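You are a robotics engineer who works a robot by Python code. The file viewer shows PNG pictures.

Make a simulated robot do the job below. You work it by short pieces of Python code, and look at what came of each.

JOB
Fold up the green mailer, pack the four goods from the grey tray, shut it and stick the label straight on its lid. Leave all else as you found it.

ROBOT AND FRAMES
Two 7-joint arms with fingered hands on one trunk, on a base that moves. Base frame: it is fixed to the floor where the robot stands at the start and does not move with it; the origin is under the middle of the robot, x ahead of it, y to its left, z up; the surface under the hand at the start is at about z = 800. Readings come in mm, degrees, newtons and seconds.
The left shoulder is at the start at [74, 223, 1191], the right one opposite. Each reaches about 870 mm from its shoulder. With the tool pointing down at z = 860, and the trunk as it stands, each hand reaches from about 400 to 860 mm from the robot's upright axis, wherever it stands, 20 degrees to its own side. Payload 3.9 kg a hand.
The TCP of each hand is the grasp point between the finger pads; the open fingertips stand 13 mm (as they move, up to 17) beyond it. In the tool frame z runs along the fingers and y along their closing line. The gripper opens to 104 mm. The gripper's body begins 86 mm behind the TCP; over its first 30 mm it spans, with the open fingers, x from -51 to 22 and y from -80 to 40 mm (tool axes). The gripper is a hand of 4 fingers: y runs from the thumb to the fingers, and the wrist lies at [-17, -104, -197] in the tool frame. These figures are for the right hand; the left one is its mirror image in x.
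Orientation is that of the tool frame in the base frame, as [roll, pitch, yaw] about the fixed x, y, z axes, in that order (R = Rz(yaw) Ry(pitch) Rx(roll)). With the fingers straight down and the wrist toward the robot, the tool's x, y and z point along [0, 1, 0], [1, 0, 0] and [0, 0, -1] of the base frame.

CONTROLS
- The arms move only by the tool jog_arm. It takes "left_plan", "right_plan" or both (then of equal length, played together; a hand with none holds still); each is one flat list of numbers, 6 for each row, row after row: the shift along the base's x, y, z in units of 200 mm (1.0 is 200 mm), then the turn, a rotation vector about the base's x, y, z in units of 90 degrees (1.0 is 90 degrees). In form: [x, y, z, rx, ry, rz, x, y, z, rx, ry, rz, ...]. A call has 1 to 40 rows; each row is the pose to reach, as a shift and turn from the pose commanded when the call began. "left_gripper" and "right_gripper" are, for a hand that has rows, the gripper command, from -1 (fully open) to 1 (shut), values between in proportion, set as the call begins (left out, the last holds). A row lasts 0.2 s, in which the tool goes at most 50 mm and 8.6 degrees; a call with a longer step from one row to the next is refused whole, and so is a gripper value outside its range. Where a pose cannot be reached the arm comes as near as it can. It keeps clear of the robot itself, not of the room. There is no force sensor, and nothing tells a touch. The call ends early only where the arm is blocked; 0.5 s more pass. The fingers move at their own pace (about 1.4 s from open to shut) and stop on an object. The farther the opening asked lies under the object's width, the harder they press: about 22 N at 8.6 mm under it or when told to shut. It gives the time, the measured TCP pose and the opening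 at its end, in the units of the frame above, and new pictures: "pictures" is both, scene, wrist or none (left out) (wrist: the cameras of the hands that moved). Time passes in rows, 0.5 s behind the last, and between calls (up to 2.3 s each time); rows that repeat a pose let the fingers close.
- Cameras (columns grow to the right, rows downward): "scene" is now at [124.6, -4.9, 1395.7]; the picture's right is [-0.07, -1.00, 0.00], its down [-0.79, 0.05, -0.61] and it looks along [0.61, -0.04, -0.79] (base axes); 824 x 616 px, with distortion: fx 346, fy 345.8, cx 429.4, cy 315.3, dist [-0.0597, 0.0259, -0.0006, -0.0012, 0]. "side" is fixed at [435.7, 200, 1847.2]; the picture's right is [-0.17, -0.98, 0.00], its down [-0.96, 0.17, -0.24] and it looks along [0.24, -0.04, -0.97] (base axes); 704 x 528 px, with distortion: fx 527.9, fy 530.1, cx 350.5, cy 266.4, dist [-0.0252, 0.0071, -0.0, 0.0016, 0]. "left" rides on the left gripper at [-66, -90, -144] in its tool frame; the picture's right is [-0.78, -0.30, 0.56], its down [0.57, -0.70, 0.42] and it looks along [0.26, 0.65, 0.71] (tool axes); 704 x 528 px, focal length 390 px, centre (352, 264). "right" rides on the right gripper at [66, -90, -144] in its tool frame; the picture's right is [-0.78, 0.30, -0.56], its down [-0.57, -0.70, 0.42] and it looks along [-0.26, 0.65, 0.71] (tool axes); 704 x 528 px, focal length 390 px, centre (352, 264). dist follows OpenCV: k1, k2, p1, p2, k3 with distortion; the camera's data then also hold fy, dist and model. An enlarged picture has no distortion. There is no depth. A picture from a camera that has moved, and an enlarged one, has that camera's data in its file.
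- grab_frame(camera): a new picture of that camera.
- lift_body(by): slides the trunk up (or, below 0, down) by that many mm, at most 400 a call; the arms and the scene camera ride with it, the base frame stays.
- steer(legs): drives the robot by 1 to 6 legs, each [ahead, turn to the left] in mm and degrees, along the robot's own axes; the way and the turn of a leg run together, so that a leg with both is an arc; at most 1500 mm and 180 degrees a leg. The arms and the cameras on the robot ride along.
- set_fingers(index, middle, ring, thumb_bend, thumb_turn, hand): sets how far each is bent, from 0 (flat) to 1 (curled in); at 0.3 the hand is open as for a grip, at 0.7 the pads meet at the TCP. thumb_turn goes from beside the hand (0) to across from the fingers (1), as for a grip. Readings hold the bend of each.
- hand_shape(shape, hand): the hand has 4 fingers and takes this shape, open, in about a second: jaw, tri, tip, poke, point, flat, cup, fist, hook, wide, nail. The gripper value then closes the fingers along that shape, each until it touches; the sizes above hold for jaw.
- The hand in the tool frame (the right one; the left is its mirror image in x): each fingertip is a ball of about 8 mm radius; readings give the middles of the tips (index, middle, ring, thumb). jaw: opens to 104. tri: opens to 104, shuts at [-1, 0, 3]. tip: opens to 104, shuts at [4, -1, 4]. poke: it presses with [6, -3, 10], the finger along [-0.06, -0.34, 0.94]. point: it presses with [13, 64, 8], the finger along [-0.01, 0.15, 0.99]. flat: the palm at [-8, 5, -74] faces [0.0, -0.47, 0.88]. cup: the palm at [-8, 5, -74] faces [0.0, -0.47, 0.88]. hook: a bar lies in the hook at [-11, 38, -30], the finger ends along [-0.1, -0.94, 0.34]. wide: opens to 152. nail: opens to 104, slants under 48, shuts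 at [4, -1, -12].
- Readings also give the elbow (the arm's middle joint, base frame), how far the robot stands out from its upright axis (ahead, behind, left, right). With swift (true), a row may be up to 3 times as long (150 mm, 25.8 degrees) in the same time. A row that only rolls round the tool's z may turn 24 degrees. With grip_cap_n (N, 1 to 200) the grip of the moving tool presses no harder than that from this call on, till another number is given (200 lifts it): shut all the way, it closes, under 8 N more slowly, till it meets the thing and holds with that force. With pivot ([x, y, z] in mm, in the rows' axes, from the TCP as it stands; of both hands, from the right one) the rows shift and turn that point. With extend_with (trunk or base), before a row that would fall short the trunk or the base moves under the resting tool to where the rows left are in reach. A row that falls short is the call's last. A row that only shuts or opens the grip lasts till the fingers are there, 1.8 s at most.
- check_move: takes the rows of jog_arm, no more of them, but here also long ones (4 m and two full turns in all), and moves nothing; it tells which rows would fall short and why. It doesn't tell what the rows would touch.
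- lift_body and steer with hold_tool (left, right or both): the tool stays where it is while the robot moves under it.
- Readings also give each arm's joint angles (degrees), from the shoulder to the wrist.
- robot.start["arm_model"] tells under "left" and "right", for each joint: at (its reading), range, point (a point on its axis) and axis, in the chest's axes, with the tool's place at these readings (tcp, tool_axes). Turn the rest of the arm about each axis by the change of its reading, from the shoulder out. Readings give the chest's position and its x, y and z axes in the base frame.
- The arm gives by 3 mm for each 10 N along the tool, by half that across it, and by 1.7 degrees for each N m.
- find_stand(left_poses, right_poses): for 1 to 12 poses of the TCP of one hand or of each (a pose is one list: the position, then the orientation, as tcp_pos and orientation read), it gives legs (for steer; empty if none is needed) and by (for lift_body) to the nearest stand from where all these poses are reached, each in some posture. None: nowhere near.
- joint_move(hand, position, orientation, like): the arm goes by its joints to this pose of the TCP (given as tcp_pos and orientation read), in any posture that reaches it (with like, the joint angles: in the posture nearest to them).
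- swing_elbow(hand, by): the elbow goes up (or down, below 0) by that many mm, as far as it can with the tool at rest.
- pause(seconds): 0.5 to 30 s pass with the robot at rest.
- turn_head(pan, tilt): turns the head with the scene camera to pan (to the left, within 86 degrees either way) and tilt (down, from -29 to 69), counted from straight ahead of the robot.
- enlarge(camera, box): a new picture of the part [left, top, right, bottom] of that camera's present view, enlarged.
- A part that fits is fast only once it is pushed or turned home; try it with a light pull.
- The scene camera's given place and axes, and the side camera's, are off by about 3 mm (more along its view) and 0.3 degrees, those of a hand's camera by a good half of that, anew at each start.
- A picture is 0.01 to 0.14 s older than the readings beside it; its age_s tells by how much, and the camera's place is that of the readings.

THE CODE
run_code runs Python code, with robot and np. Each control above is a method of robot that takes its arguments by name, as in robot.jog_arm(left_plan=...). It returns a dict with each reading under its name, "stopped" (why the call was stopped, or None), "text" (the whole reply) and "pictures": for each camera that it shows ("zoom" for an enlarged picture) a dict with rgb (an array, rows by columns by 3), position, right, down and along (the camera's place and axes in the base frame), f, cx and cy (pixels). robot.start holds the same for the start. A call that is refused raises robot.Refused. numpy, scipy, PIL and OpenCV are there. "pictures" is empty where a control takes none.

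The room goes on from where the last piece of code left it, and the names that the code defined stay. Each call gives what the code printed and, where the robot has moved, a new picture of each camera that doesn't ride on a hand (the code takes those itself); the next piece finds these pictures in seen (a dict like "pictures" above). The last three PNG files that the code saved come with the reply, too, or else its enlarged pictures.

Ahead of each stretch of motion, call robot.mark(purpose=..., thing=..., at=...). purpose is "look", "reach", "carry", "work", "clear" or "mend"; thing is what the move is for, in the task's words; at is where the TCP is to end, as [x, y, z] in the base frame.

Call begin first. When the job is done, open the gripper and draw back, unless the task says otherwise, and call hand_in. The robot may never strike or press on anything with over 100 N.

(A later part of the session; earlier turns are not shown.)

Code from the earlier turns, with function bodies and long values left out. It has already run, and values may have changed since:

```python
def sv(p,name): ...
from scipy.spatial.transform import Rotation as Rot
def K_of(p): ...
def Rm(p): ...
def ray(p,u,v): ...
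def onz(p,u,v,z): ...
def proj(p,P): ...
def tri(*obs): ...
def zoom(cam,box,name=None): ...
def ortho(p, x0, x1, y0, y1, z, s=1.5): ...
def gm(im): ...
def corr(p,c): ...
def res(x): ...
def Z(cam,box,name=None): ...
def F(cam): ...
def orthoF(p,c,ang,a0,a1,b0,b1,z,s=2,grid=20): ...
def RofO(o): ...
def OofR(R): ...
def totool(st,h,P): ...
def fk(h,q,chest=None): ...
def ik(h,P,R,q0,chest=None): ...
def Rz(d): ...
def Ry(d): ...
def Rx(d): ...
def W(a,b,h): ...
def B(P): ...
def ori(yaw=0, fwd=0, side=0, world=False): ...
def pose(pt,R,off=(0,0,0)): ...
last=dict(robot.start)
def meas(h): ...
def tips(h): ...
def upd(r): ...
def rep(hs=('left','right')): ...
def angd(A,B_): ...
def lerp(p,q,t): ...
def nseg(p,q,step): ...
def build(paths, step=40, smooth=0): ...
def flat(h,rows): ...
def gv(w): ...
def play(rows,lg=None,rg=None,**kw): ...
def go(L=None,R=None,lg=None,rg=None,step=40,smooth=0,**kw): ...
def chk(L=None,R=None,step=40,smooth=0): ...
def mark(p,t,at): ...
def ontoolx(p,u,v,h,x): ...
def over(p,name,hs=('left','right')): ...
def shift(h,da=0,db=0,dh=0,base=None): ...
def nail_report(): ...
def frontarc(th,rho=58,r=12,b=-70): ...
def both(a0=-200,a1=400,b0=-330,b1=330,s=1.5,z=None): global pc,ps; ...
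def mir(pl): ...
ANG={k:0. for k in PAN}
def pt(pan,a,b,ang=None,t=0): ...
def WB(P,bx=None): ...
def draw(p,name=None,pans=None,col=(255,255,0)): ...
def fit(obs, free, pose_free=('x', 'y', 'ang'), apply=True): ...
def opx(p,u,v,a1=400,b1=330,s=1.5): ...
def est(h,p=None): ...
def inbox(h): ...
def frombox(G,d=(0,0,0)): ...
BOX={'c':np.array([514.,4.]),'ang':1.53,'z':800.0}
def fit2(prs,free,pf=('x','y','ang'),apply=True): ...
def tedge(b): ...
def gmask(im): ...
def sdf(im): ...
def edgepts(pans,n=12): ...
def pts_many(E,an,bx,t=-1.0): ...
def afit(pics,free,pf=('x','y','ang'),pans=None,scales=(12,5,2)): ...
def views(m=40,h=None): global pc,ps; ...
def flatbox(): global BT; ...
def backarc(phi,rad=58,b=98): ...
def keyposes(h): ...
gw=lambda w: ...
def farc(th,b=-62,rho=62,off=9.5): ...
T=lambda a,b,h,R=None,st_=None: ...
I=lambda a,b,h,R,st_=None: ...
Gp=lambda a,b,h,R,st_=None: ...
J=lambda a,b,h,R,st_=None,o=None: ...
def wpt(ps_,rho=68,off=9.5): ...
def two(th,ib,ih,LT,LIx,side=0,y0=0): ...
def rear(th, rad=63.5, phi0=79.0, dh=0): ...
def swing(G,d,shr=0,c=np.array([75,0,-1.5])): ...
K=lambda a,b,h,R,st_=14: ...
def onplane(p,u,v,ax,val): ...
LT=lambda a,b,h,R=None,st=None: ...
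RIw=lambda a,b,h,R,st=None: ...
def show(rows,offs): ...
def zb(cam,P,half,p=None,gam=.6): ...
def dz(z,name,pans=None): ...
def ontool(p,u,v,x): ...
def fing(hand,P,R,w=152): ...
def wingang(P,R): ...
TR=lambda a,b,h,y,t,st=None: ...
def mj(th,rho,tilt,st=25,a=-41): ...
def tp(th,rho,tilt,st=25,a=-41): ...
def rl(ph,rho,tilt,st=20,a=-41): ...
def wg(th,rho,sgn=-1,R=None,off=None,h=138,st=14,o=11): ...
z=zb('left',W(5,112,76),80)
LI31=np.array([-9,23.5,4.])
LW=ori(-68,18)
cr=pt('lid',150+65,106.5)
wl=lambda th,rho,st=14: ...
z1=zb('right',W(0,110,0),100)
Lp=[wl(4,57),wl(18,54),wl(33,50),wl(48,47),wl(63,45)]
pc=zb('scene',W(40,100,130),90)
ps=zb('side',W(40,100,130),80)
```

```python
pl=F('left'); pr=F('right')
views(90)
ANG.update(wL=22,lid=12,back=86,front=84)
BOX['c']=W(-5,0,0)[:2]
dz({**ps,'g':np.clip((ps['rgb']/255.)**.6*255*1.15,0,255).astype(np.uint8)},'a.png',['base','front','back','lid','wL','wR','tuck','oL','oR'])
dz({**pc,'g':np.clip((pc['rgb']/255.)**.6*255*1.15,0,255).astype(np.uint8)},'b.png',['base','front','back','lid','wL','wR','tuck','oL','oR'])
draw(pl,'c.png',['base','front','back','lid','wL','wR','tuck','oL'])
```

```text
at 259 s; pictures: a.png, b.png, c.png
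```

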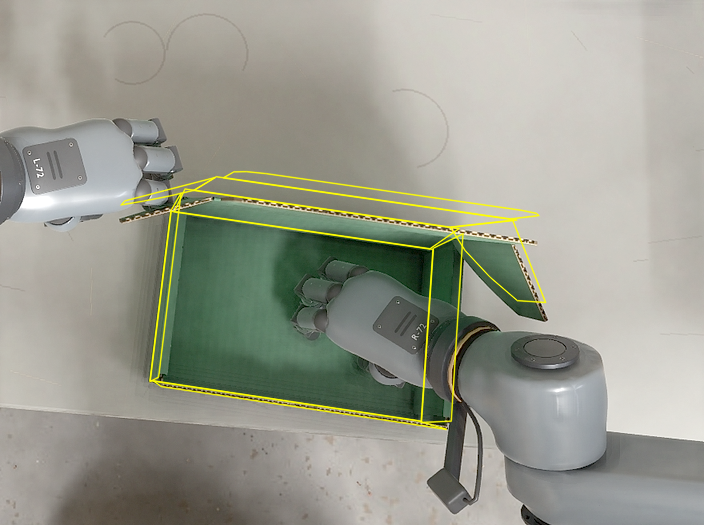

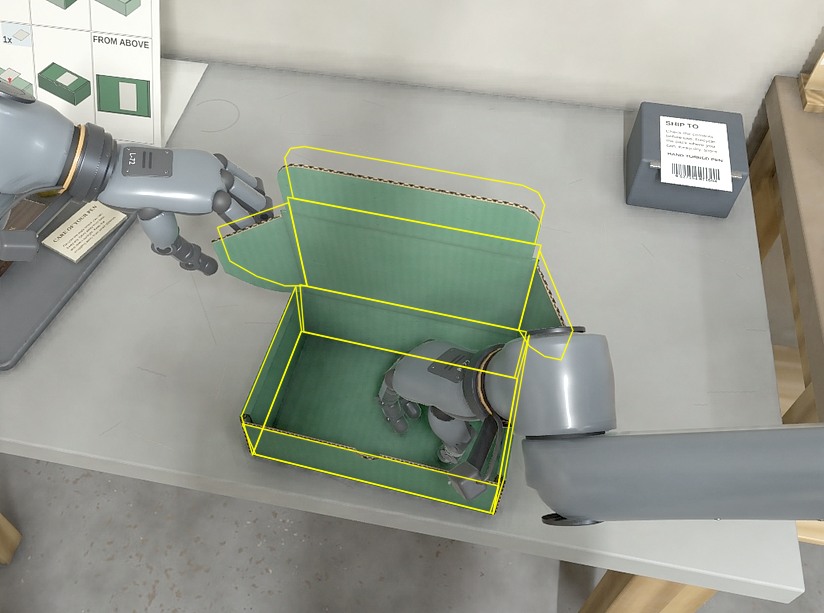

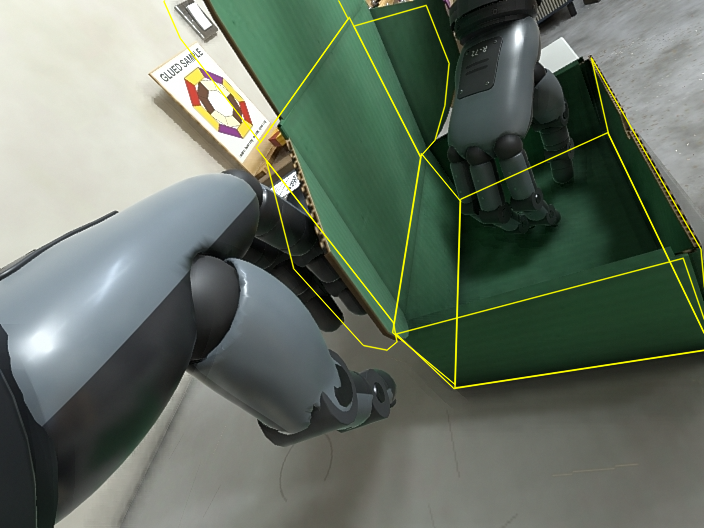

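```python
fit([(ps,121,221,'wL',266,172),(ps,546,318,'wR',266,-172),(pc,212,241,'wL',266,172),(pc,226,273,'wL',212,172),(pc,283,205,'lid',295.5,106.5),(pc,540,258,'lid',295.5,-106.5),(pl,281,124,'lid',295.5,106.5),(ps,212,198,'lid',295.5,106.5)],['lid','wL','wR'],pose_free=())
T=B(tips('left')); print(T.round(1))
o=pt('wL',150,106.5); u=pt('wL',151,106.5)-o; v=pt('wL',150,107.5)-o; n=np.cross(u,v)
for t in T: print('s,d,n',((t-o)@u).round(1),((t-o)@v).round(1),((t-o)@n).round(1))
print(pt('lid',215,106.5))
```

```text
fit [501.3 -39.1] {'ang': np.float64(-18.44), 'z': 800.0, 'pitch': 0, 'roll': 0} {'lid': np.float64(17.6), 'wL': np.float64(25.1), 'wR': np.float64(52.4)} rms 3.2
[[ 49.3 143.6 140.3]
 [ 69.1 148.6 140.3]
 [ 85.5 157.6 144.4]
 [ 41.5 186.3 127.2]]
s,d,n 70.9 39.8 -2.5
s,d,n 66.3 36.2 -22.0
s,d,n 66.4 37.1 -41.2
s,d,n 60.1 83.0 -11.0
[ 64.90040199 106.5        137.98335646]
at 259 s; pictures: none, as the robot has not moved
```

```python
Li=lambda a,b,h,st=14,R=None: pose(W(a,b,h),LW if R is None else R,LI31)+(st,)
Lp=[Li(62,148,136),Li(62,163,131),Li(47,160.5,131),Li(36,153,131)]
mark('mend','left wing of the lid',Lp[-1][0])
go(L=Lp)
rep(('left',))
ANG.update(wL=48,lid=12)
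pc=zb('scene',W(40,100,130),90); dz(pc,'a.png',['base','lid','wL','tuck'])
ps=zb('side',W(40,100,130),80); dz(ps,'b.png',['base','lid','wL','tuck'])
draw(F('left'),'c.png',['lid','wL','oL'])
```

```text
t 260.6 stopped None
left tcp [590.6 119.9 927.6] box [ 34.4 179.1 127.6] meas-cmd(box) [-1.1  0.9  0.1] rot [-0.2 -0.   0.8] w 31.0 [0.59, 0.58, 0.59, 0.57, 1.0]
   tips box [[34.0, 154.9, 130.7], [54.3, 161.3, 131.0], [70.7, 170.2, 135.1], [26.7, 199.0, 117.9]] q [75.4, 54.4, -115.0, 71.3, 8.0, 46.9, 59.0]
at 261 s; pictures: scene, side, a.png, b.png, c.png
```

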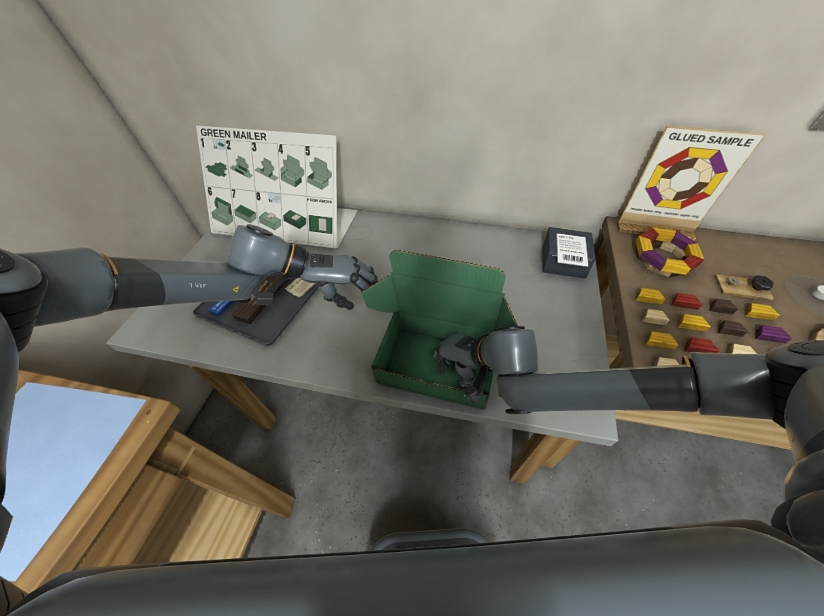

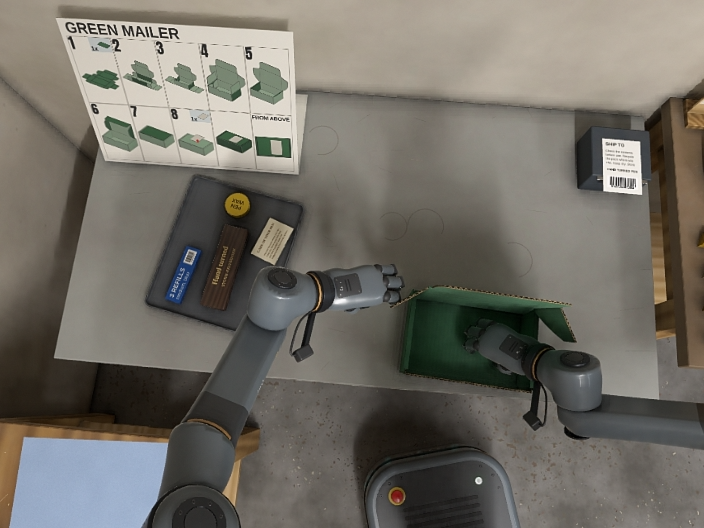

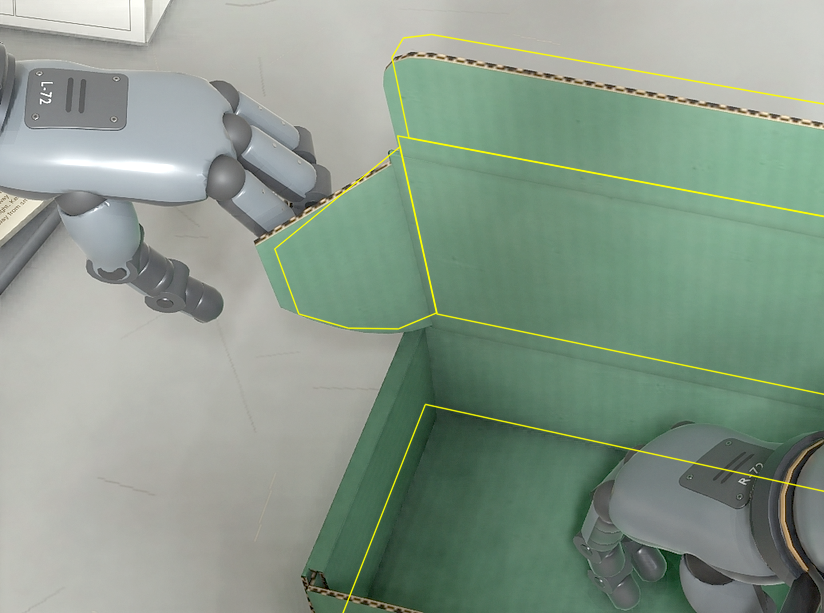

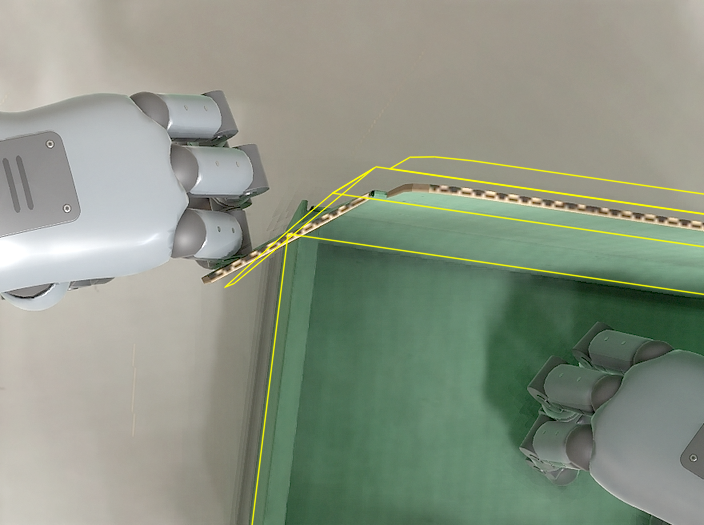

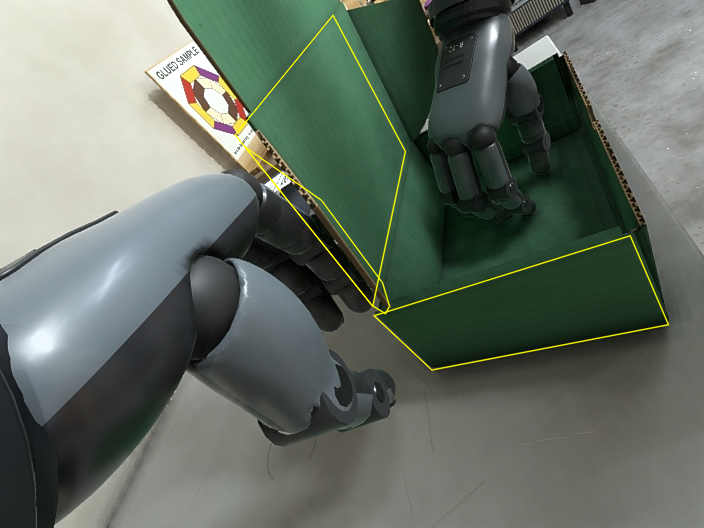

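```python
Lp=[Li(29,146,132),Li(24.5,135,133),Li(23.5,124,134)]
mark('work','left wing of the lid',Lp[-1][0])
go(L=Lp)
rep(('left',))
ANG.update(wL=80,lid=3,back=90)
pc=zb('scene',W(40,100,130),90); dz(pc,'a.png',['base','lid','wL','tuck'])
ps=zb('side',W(40,100,130),80); dz(ps,'b.png',['base','lid','wL','tuck'])
draw(F('left'),'c.png',['lid','wL','oL'])
```

```text
t 261.6 stopped None
left tcp [568.9  97.7 929.2] box [ 20.9 151.2 129.2] meas-cmd(box) [-2.1  1.9 -1.3] rot [-0.2  0.1  0.7] w 31.7 [0.59, 0.58, 0.59, 0.57, 1.0]
   tips box [[20.4, 127.0, 132.3], [40.7, 133.3, 132.6], [57.2, 142.2, 136.7], [13.2, 171.1, 119.5]] q [75.9, 56.4, -114.0, 78.8, 6.7, 41.5, 59.6]
at 262 s; pictures: scene, side, a.png, b.png, c.png
```

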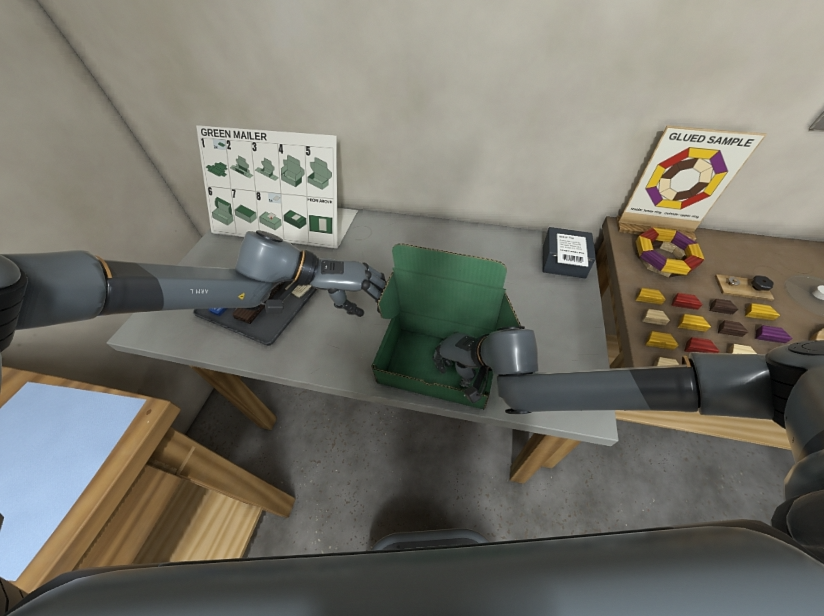

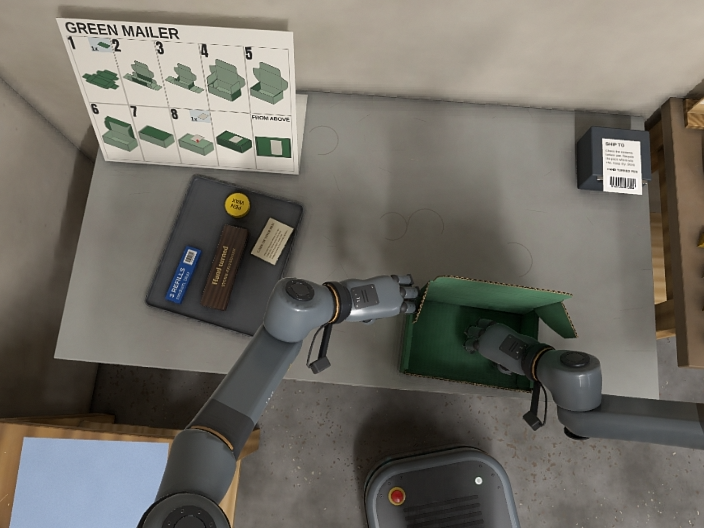

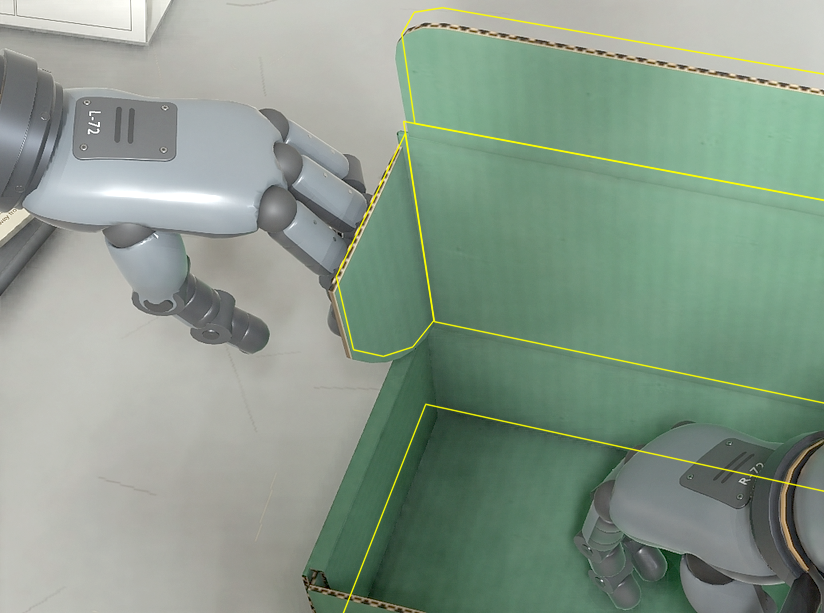

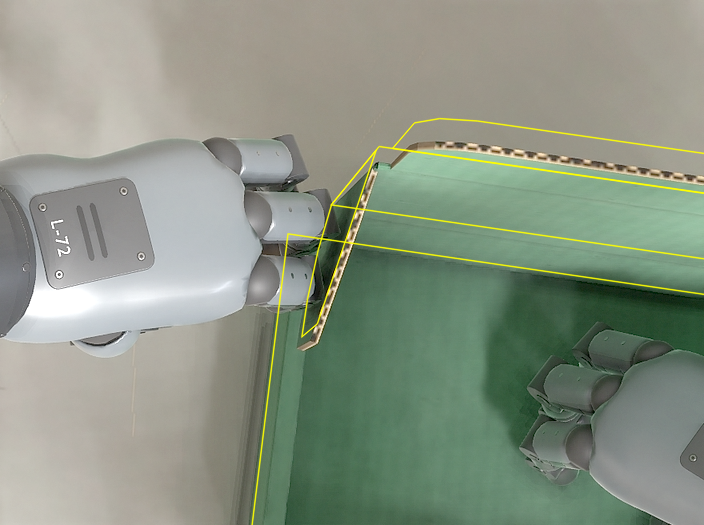

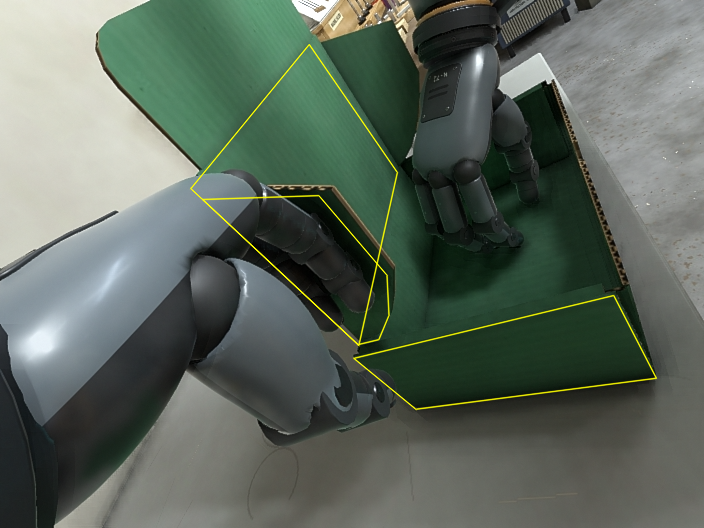

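```python
Lp=[Li(25,112,135),Li(27,101,136)]
Lq=[Li(26,122,136,25),Li(30,148,136,25),Li(28,176,138,30),TR(-5,212,160,-58,28),TR(-42,178,210,-38,46),TR(-35,105,243,-16,62),TR(5,52,256,0,73),TR(30,45,256,0,75)]
chk(L=Lp+Lq,step=45)
mark('work','left wing of the lid',Lp[-1][0])
go(L=Lp)
ps=zb('side',W(40,100,130),80); ANG['wL']=105; dz(ps,'b.png',['base','lid','wL','tuck'])
mark('reach','tuck flap of the lid',Lq[-1][0])
go(L=Lq[:3],step=45)
go(L=Lq[3:],lg=gw(104),step=45,smooth=1)
rep()
ANG.update(wL=50,wR=50,lid=2,back=88)
views(90)
afit([ps,pc],['back','lid','wL','wR'],pf=(),pans=['back','lid','tuck','wL','wR'])
draw(ps,'a.png'); draw(pc,'b.png'); draw(F('right'),'c.png',['back','lid','tuck','wL','wR'])
```

```text
20 rows: every row is in reach
left fingertips at the last pose, as now bent (base frame): [[549.0, -16.0, 1077.0], [556.0, 3.0, 1078.0], [558.0, 24.0, 1079.0], [540.0, -3.0, 1033.0]]
t 267.7 stopped None
left tcp [ 543.5   -3.  1055.2] box [ 28.6  47.6 255.2] meas-cmd(box) [-1.4  2.6 -0.8] rot [-0.5 -0.2  0.2] w 104.9 [0.31, 0.3, 0.3, 0.34, 0.98]
   tips box [[46.9, 36.4, 311.4], [48.4, 59.6, 312.4], [45.4, 82.9, 312.9], [14.4, 47.2, 197.0]] q [20.5, 41.5, -60.1, 121.4, 101.4, 54.5, -75.3]
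right tcp [469.4 -71.1 815.9] box [-20.1 -40.4  15.9] meas-cmd(box) [ 1.   1.8 12.9] rot [-0.3  0.2  0.3] w 36.8 [0.59, 0.57, 0.57, 0.55, 1.0]
   tips box [[-15.7, -16.1, 12.7], [2.3, -24.7, 12.4], [20.5, -35.1, 15.3], [-34.2, -65.4, 14.2]] q [41.2, 55.6, -86.4, 110.1, 15.1, -35.1, 56.7]
afit [501.3 -39.1] {'ang': -18.4, 'z': 800.0, 'pitch': 0.0, 'roll': 0.0} {'back': 89.9, 'lid': 1.2, 'wL': 67.2, 'wR': 55.4} inliers 0.66
at 268 s; pictures: scene, side, a.png, b.png, c.png
```

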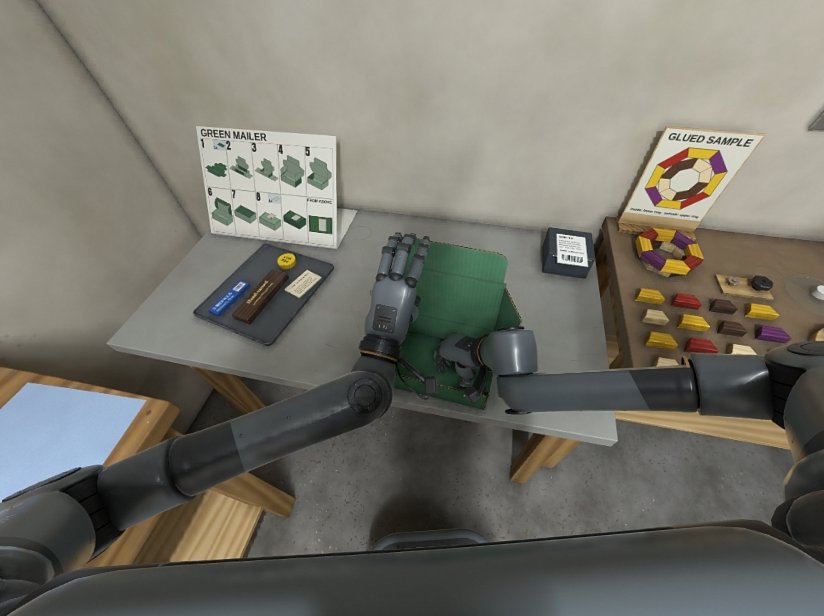

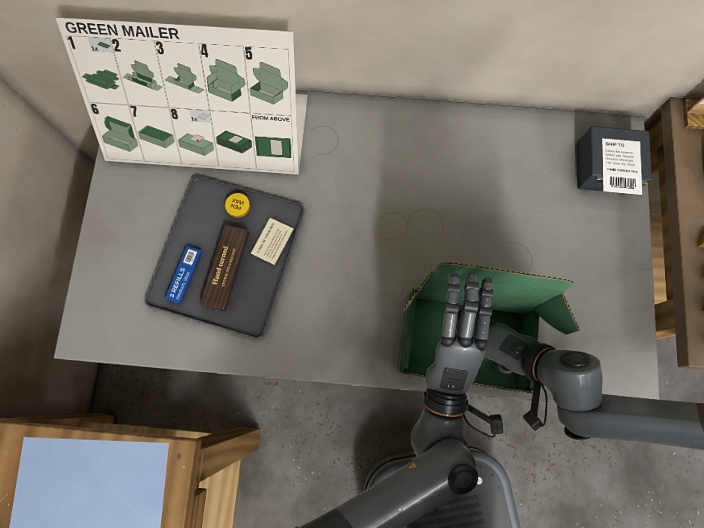

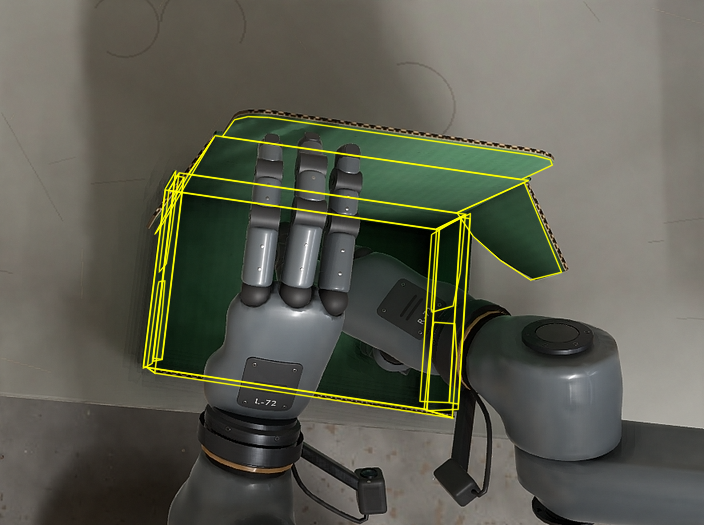

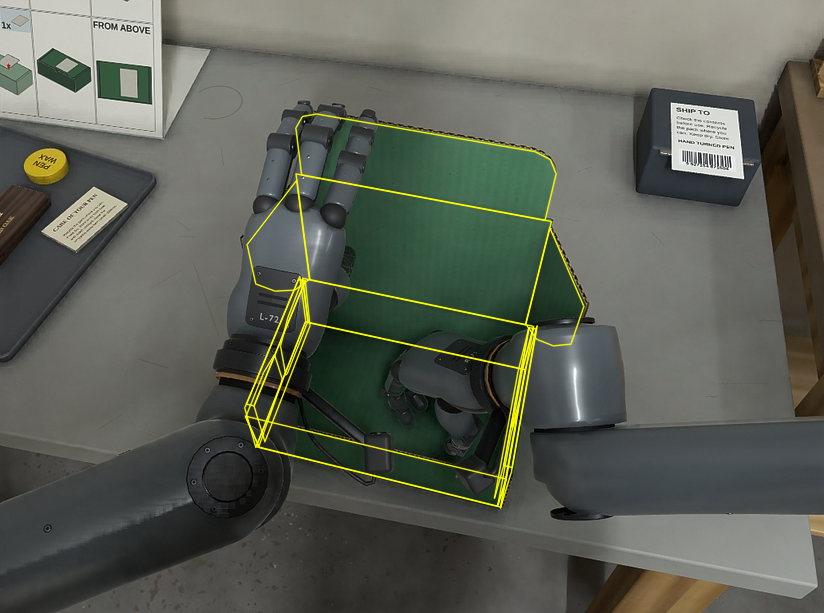

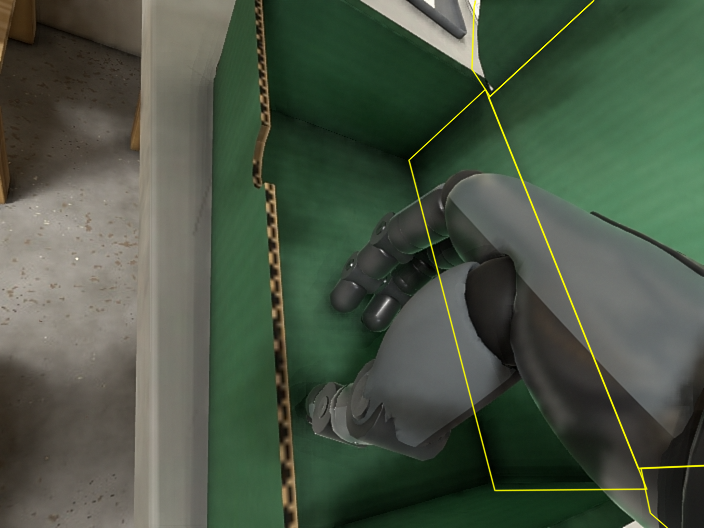

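```python
LPAD=np.array([0,51,-3.]); LTC=np.array([0,60,3.]); R75=ori(0,75)
Kt=np.array([73.,219.])
def te(th,dn,st=18): t=np.radians(th); return pose(W(Kt[0]-70*np.sin(t),45,Kt[1]+70*np.cos(t)-dn),R75,LPAD)+(st,)
def tt(th,tilt,rho=62,dn=2,st=18): t=np.radians(th); return pose(W(Kt[0]-rho*np.sin(t)+10.5*np.cos(t),45,Kt[1]+rho*np.cos(t)+10.5*np.sin(t)-dn),ori(0,tilt),LTC)+(st,)
Lp=[pose(W(72,45,298),R75,LPAD)+(30,),te(0,1,8),te(7,3,9),te(16,4),te(28,4),te(41,4),te(55,4)]
chk(L=Lp+[te(70,3),tt(86,73),tt(100,68),tt(113,62)])
mark('work','tuck flap of the lid',Lp[-1][0])
go(L=Lp)
rep()
ANG.update(tuck=55,wL=52)
views(90); draw(ps,'a.png',['back','lid','tuck','wL','wR']); draw(pc,'b.png',['back','lid','tuck','wL','wR']); draw(F('left'),'c.png',['lid','tuck'])
```

```text
13 rows: every row is in reach
left fingertips at the last pose, as now bent (base frame): [[522.0, -9.0, 1003.0], [530.0, 12.0, 1003.0], [535.0, 36.0, 1004.0], [471.0, 19.0, 898.0]]
t 269.9 stopped None
left tcp [ 519.     3.3 1011.8] box [  3.4  45.8 211.8] meas-cmd(box) [-2.   0.8  6.7] rot [-0.9 -1.   0. ] w 104.4 [0.3, 0.31, 0.3, 0.26, 0.98]
   tips box [[20.2, 34.8, 269.3], [20.4, 57.8, 268.2], [17.3, 81.1, 268.7], [-9.9, 45.4, 153.4]] q [17.1, 40.9, -65.4, 117.5, 91.1, 58.5, -68.3]
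right tcp [470.5 -70.1 815.9] box [-19.4 -39.1  15.9] meas-cmd(box) [ 1.7  3.1 12.9] rot [-0.2 -0.2  0.3] w 36.8 [0.58, 0.57, 0.57, 0.55, 1.0]
   tips box [[-14.7, -15.0, 12.5], [3.1, -23.4, 12.6], [21.3, -33.9, 15.6], [-31.8, -63.8, 13.6]] q [41.0, 55.6, -86.2, 109.9, 14.7, -35.0, 56.8]
at 270 s; pictures: scene, side, a.png, b.png, c.png
```

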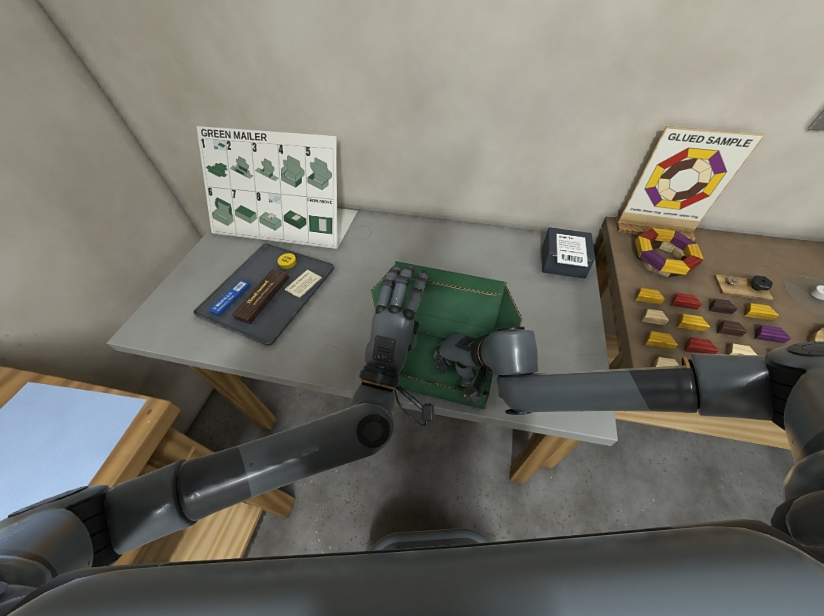

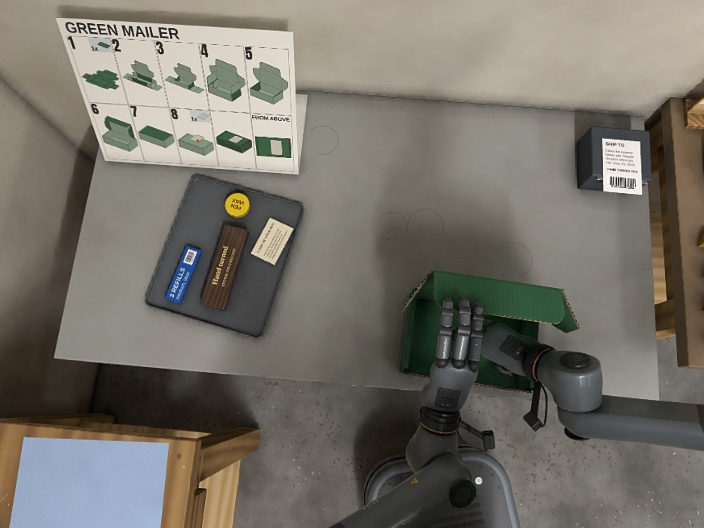

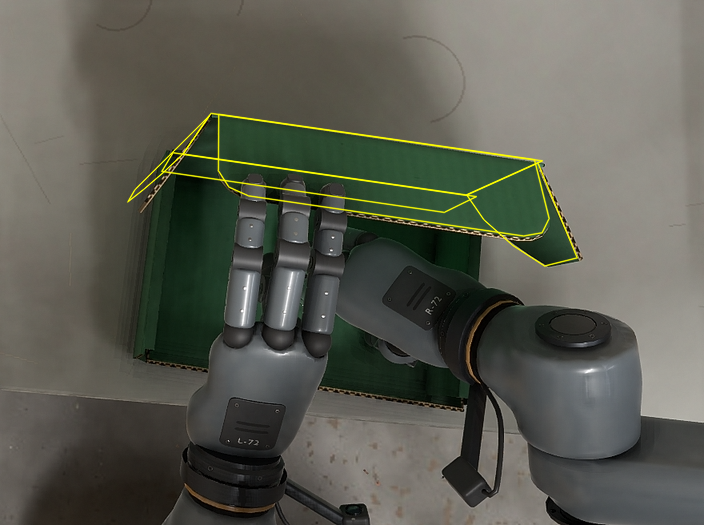

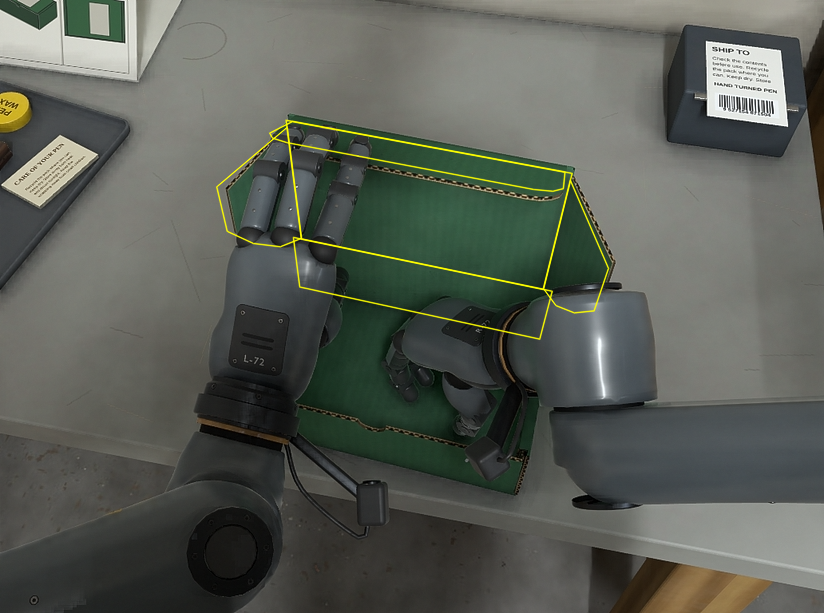

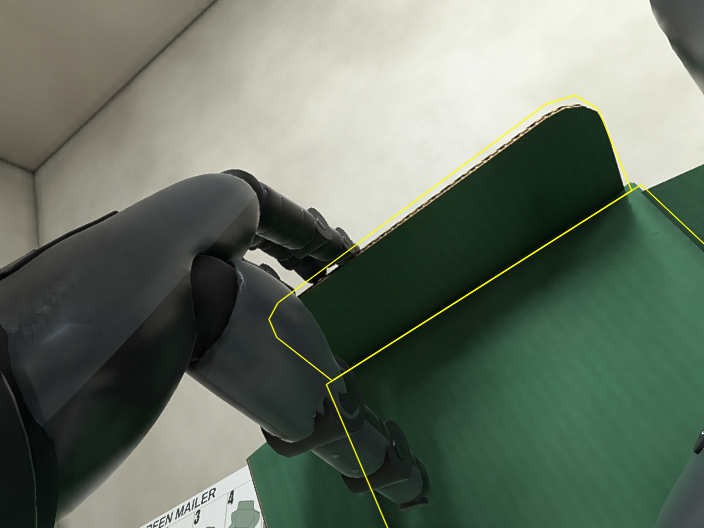

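```python
Lp=[te(69,3),tt(85,73),tt(99,68),tt(111,62)]
mark('work','tuck flap of the lid',Lp[-1][0])
go(L=Lp)
rep(('left',))
ANG.update(tuck=112)
views(90); draw(pc,'a.png',['back','lid','tuck','wL','wR'])
Lq=[tt(90,62,62,0,25),tt(68,62,64,0,25),tt(48,60,70,0,25),pose(W(5,52,285),ori(0,56),LTC)]
mark('clear','tuck flap of the lid',Lq[-1][0])
go(L=Lq,smooth=1)
ANG.update(tuck=54)
views(90); draw(ps,'b.png',['back','lid','tuck','wL','wR']); draw(pc,'c.png',['back','lid','tuck','wL','wR'])
```

```text
t 271.6 stopped None
left tcp [495.   11.3 953.7] box [-21.9  45.8 153.7] meas-cmd(box) [-2.4  0.8  0.7] rot [-0.7 -0.6  0.1] w 103.3 [0.3, 0.29, 0.3, 0.3, 0.98]
   tips box [[7.4, 33.5, 204.2], [8.8, 57.9, 206.3], [4.8, 81.2, 205.8], [-48.4, 45.4, 100.0]] q [13.9, 43.8, -64.7, 120.9, 104.5, 54.3, -76.2]
at 273 s; pictures: scene, side, a.png, b.png, c.png
```

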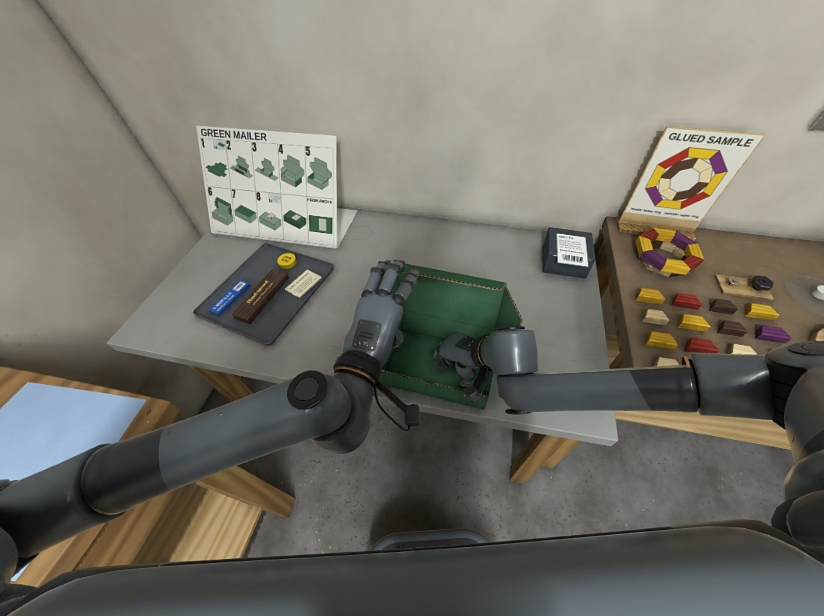

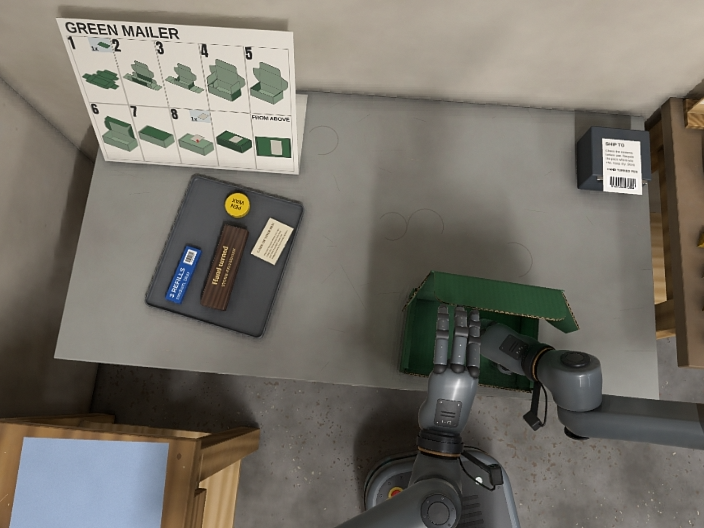

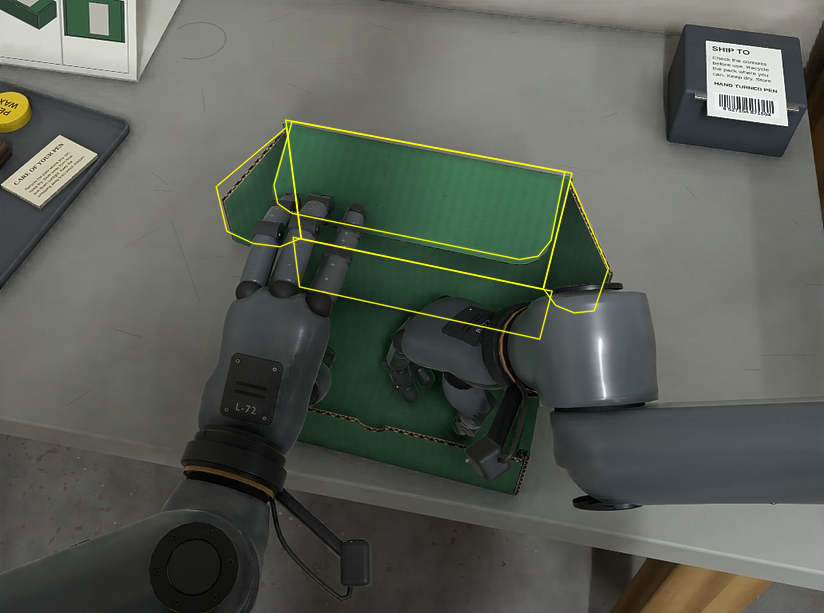

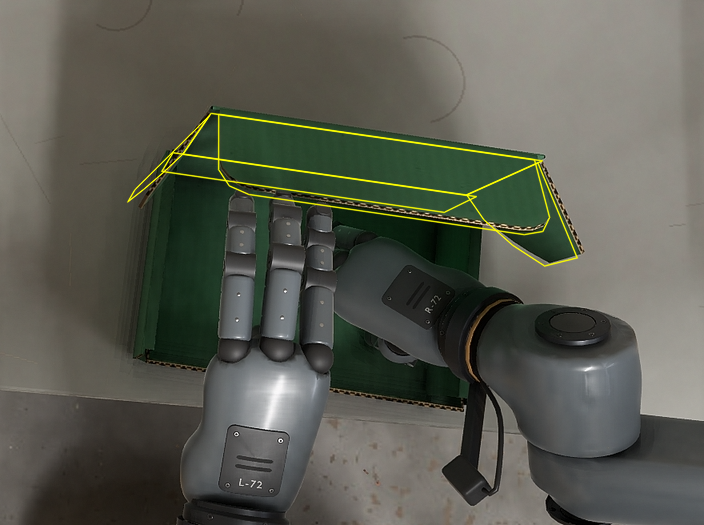

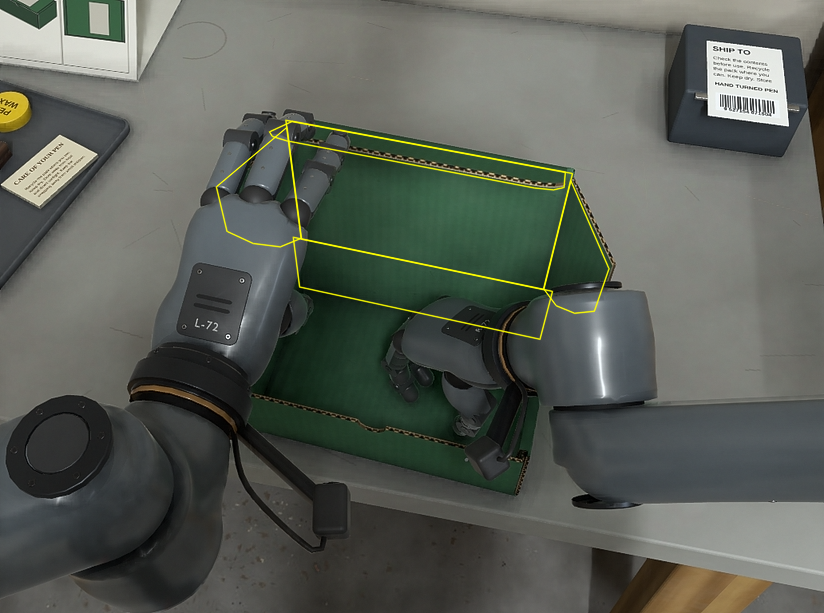

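```python
gs=Z('side',[140,185,316,317]); gc=Z('scene',[185,235,345,355])
def gam(p,g=.7): return np.clip((p['rgb']/255.)**g*255*1.1,0,255).astype(np.uint8)
sv(gam(gs),'a.png'); sv(gam(gc),'b.png')
cd=Z('scene',[190,120,350,240]); sv(cd,'c.png')
```

```text
at 273 s; pictures: a.png, b.png, c.png
```

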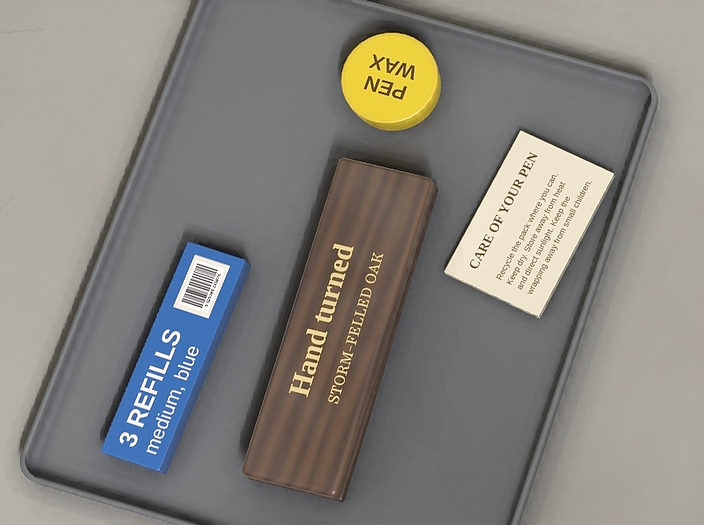

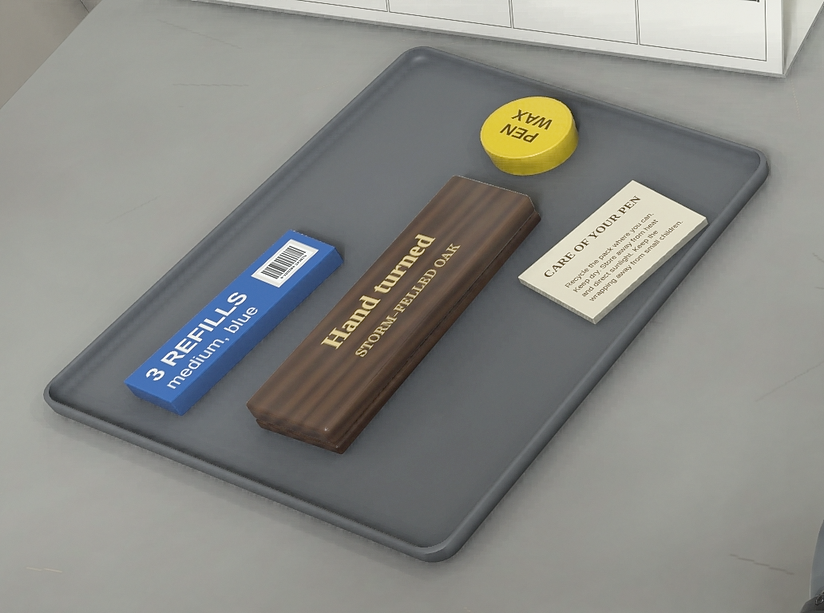

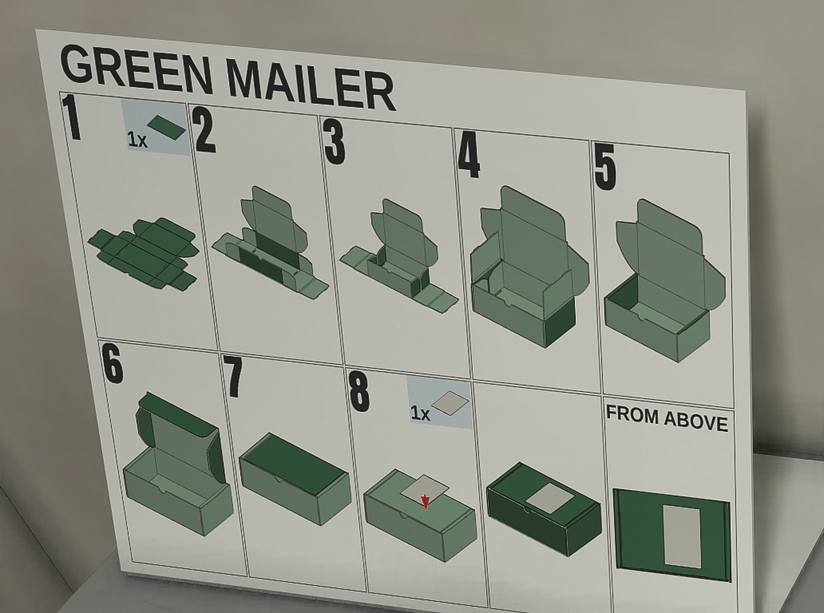

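```python
G={'pen':[((340,157),(456,176)),((433,179),(531,198)),((341,497),(338,437)),((243,474),(247,406))],
'ref':[((187,242),(291,229)),((246,258),(337,246)),((162,469),(176,402)),((102,451),(125,383))],
'card':[((520,130),(633,180)),((614,171),(706,219)),((539,316),(595,320)),((444,271),(518,278))]}
GO={}
for k,v in G.items():
    P=[tri((gs,*a),(gc,*b)) for a,b in v]; print(k,P)
    X=np.array([p[0] for p in P]); zt=X[:,2].mean()
    Y=np.array([onz(gs,*a,zt) for a,b in v])
    L_=(Y[0]-Y[3]+Y[1]-Y[2])/2; W_=(Y[1]-Y[0]+Y[2]-Y[3])/2
    GO[k]=dict(c=Y.mean(0),L=np.linalg.norm(L_),W=np.linalg.norm(W_),ang=np.degrees(np.arctan2(L_[1],L_[0])),Y=Y); print({a:np.round(b,1) for a,b in GO[k].items() if a!='Y'})
t=tri((gs,388,77),(gc,526,128)); print('tin',t, np.linalg.norm(onz(gs,341,77,t[0][2])-onz(gs,435,77,t[0][2])))
GO['tin']=dict(c=t[0])
# heights from vertical edges in the scene view
def vert(p,top,uv):
    zs=np.linspace(top[2]-40,top[2],401); e=[np.linalg.norm(proj(p,np.array([[top[0],top[1],z_]]))[0]-uv) for z_ in zs]; return zs[np.argmin(e)].round(1),round(min(e),1)
print('pen bottom',vert(gc,GO['pen']['Y'][2],(342,454)),'ref',vert(gc,GO['ref']['Y'][2],(181,415)),'card',vert(gc,GO['card']['Y'][2],(596,324)))
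print('rim far right',tri((gs,655,88),(gc,765,158)),'near left',tri((gs,23,465),(gc,47,392)))
z1=Z('scene',[278,262,332,303]); sv(gam(z1),'a.png'); z2=Z('side',[240,205,320,265]); sv(gam(z2),'b.png')
```

```text
pen [(array([820.1, 394.1, 816.4]), [0.6, 0.6]), (array([799.1, 348.5, 817.9]), [0.1, 0.1]), (array([644.3, 414.4, 814. ]), [1.3, 1.3]), (array([662.9, 460.4, 819. ]), [0.7, 0.7])]
{'c': array([731.3, 404.9, 816.8]), 'L': np.float64(170.1), 'W': np.float64(50.4), 'ang': np.float64(-23.0)}
ref [(array([790.1, 477.5, 811.6]), [1.0, 1.0]), (array([776.1, 449. , 811.6]), [0.5, 0.5]), (array([674.2, 502.1, 811.1]), [0.7, 0.7]), (array([688.4, 531.2, 811.2]), [0.3, 0.3])]
{'c': array([731.8, 490.5, 811.4]), 'L': np.float64(114.8), 'W': np.float64(32.1), 'ang': np.float64(-27.5)}
card [(array([822.9, 301.6, 804.5]), [0.5, 0.5]), (array([792.2, 257.2, 802.6]), [0.3, 0.3]), (array([721.7, 306. , 803.3]), [0.5, 0.5]), (array([753.6, 351.2, 804.1]), [0.1, 0.1])]
{'c': array([772.5, 304.2, 803.6]), 'L': np.float64(85.6), 'W': np.float64(55.1), 'ang': np.float64(-35.2)}
tin (array([861.1, 365.2, 812. ]), [0.3, 0.3]) 49.30203736863695
pen bottom (np.float64(803.3), np.float64(1.1)) ref (np.float64(802.3), np.float64(1.2)) card (np.float64(800.4), np.float64(1.4))
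rim far right (array([832.1, 228.6, 807.9]), [0.1, 0.1]) near left (array([689.3, 572.6, 806.1]), [0.3, 0.3])
at 273 s; pictures: a.png, b.png
```

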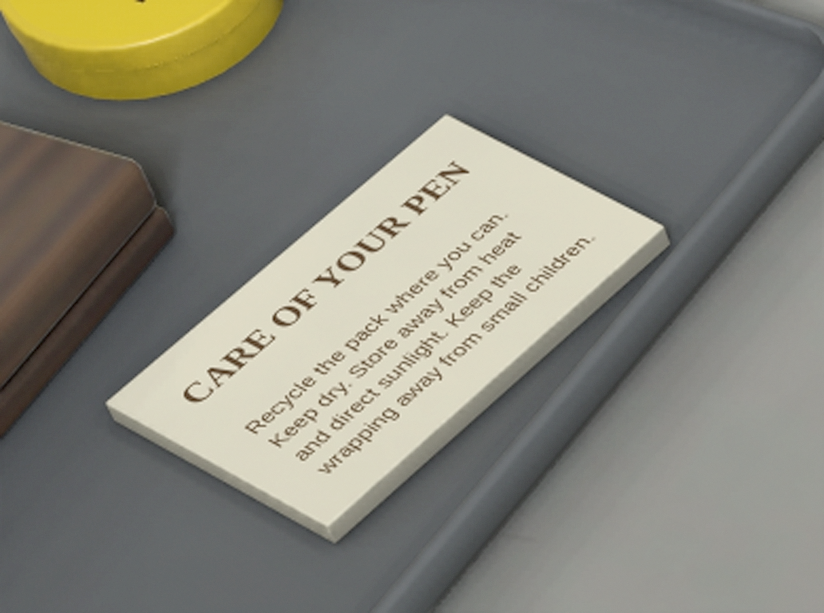

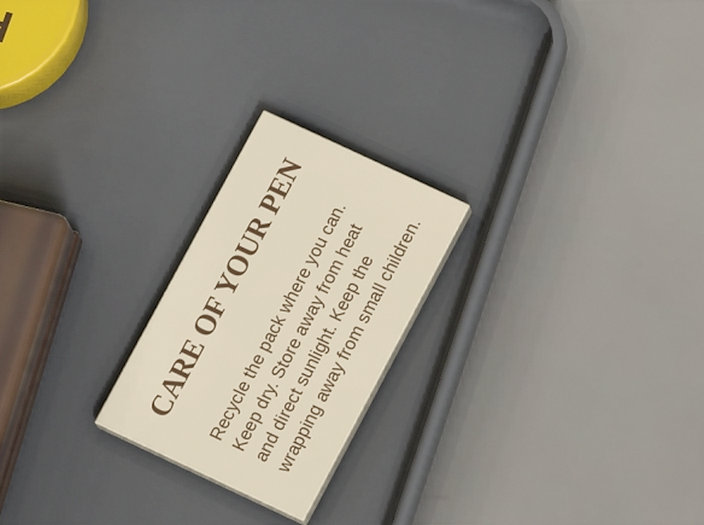

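```python
print(last['chest position'],last['stands out'])
z1=Z('scene',[225,295,275,333]); sv(gam(z1),'a.png'); z2=Z('scene',[258,245,312,286]); sv(gam(z2),'b.png')
fs=F('scene')
print('legs',onz(fs,520,482,0),onz(fs,270,427,0),onz(fs,285,515,0))
def eul(R): return Rot.from_matrix(R).as_euler('xyz',degrees=True)
def P6(P,R): return [float(v) for v in np.r_[P,eul(R)]]
ow=lambda y,t=0,s=0: ori(y,t,s,world=True)
A=[P6([732,490,814],ow(-117.5)),P6([731,405,818],ow(-113)),P6([861,365,815],ow(-20)),P6([772,304,812],ow(-35)),P6(W(-10,45,14),ori(-90)),P6(W(0,0,33),ori(0))]
Bq=[P6([732,490,814],ow(62.5)),P6([731,405,818],ow(67)),P6([861,365,815],ow(60)),P6([772,304,812],ow(-35)),P6(W(0,25,14),ori(0)),P6(W(0,-55,14),ori(0))]
for X in(A,Bq):
    r=robot.find_stand(left_poses=X); print(r['text'][:500])
```

```text
[-3.4, -0.1, 1280.3] [545.0, 235.0, 507.0, 497.0]
legs [ 395.59227907 -371.24826959    0.        ] [683.22652746 676.88044853   0.        ] [332.07762873 547.0360125    0.        ]
legs: [[0.0, 11.3], [382.4, 0.0], [0.0, -11.3]]
by: 0.0
legs: [[300.0, 0.0]]
by: 0.0
at 273 s; pictures: scene, side, a.png, b.png
```

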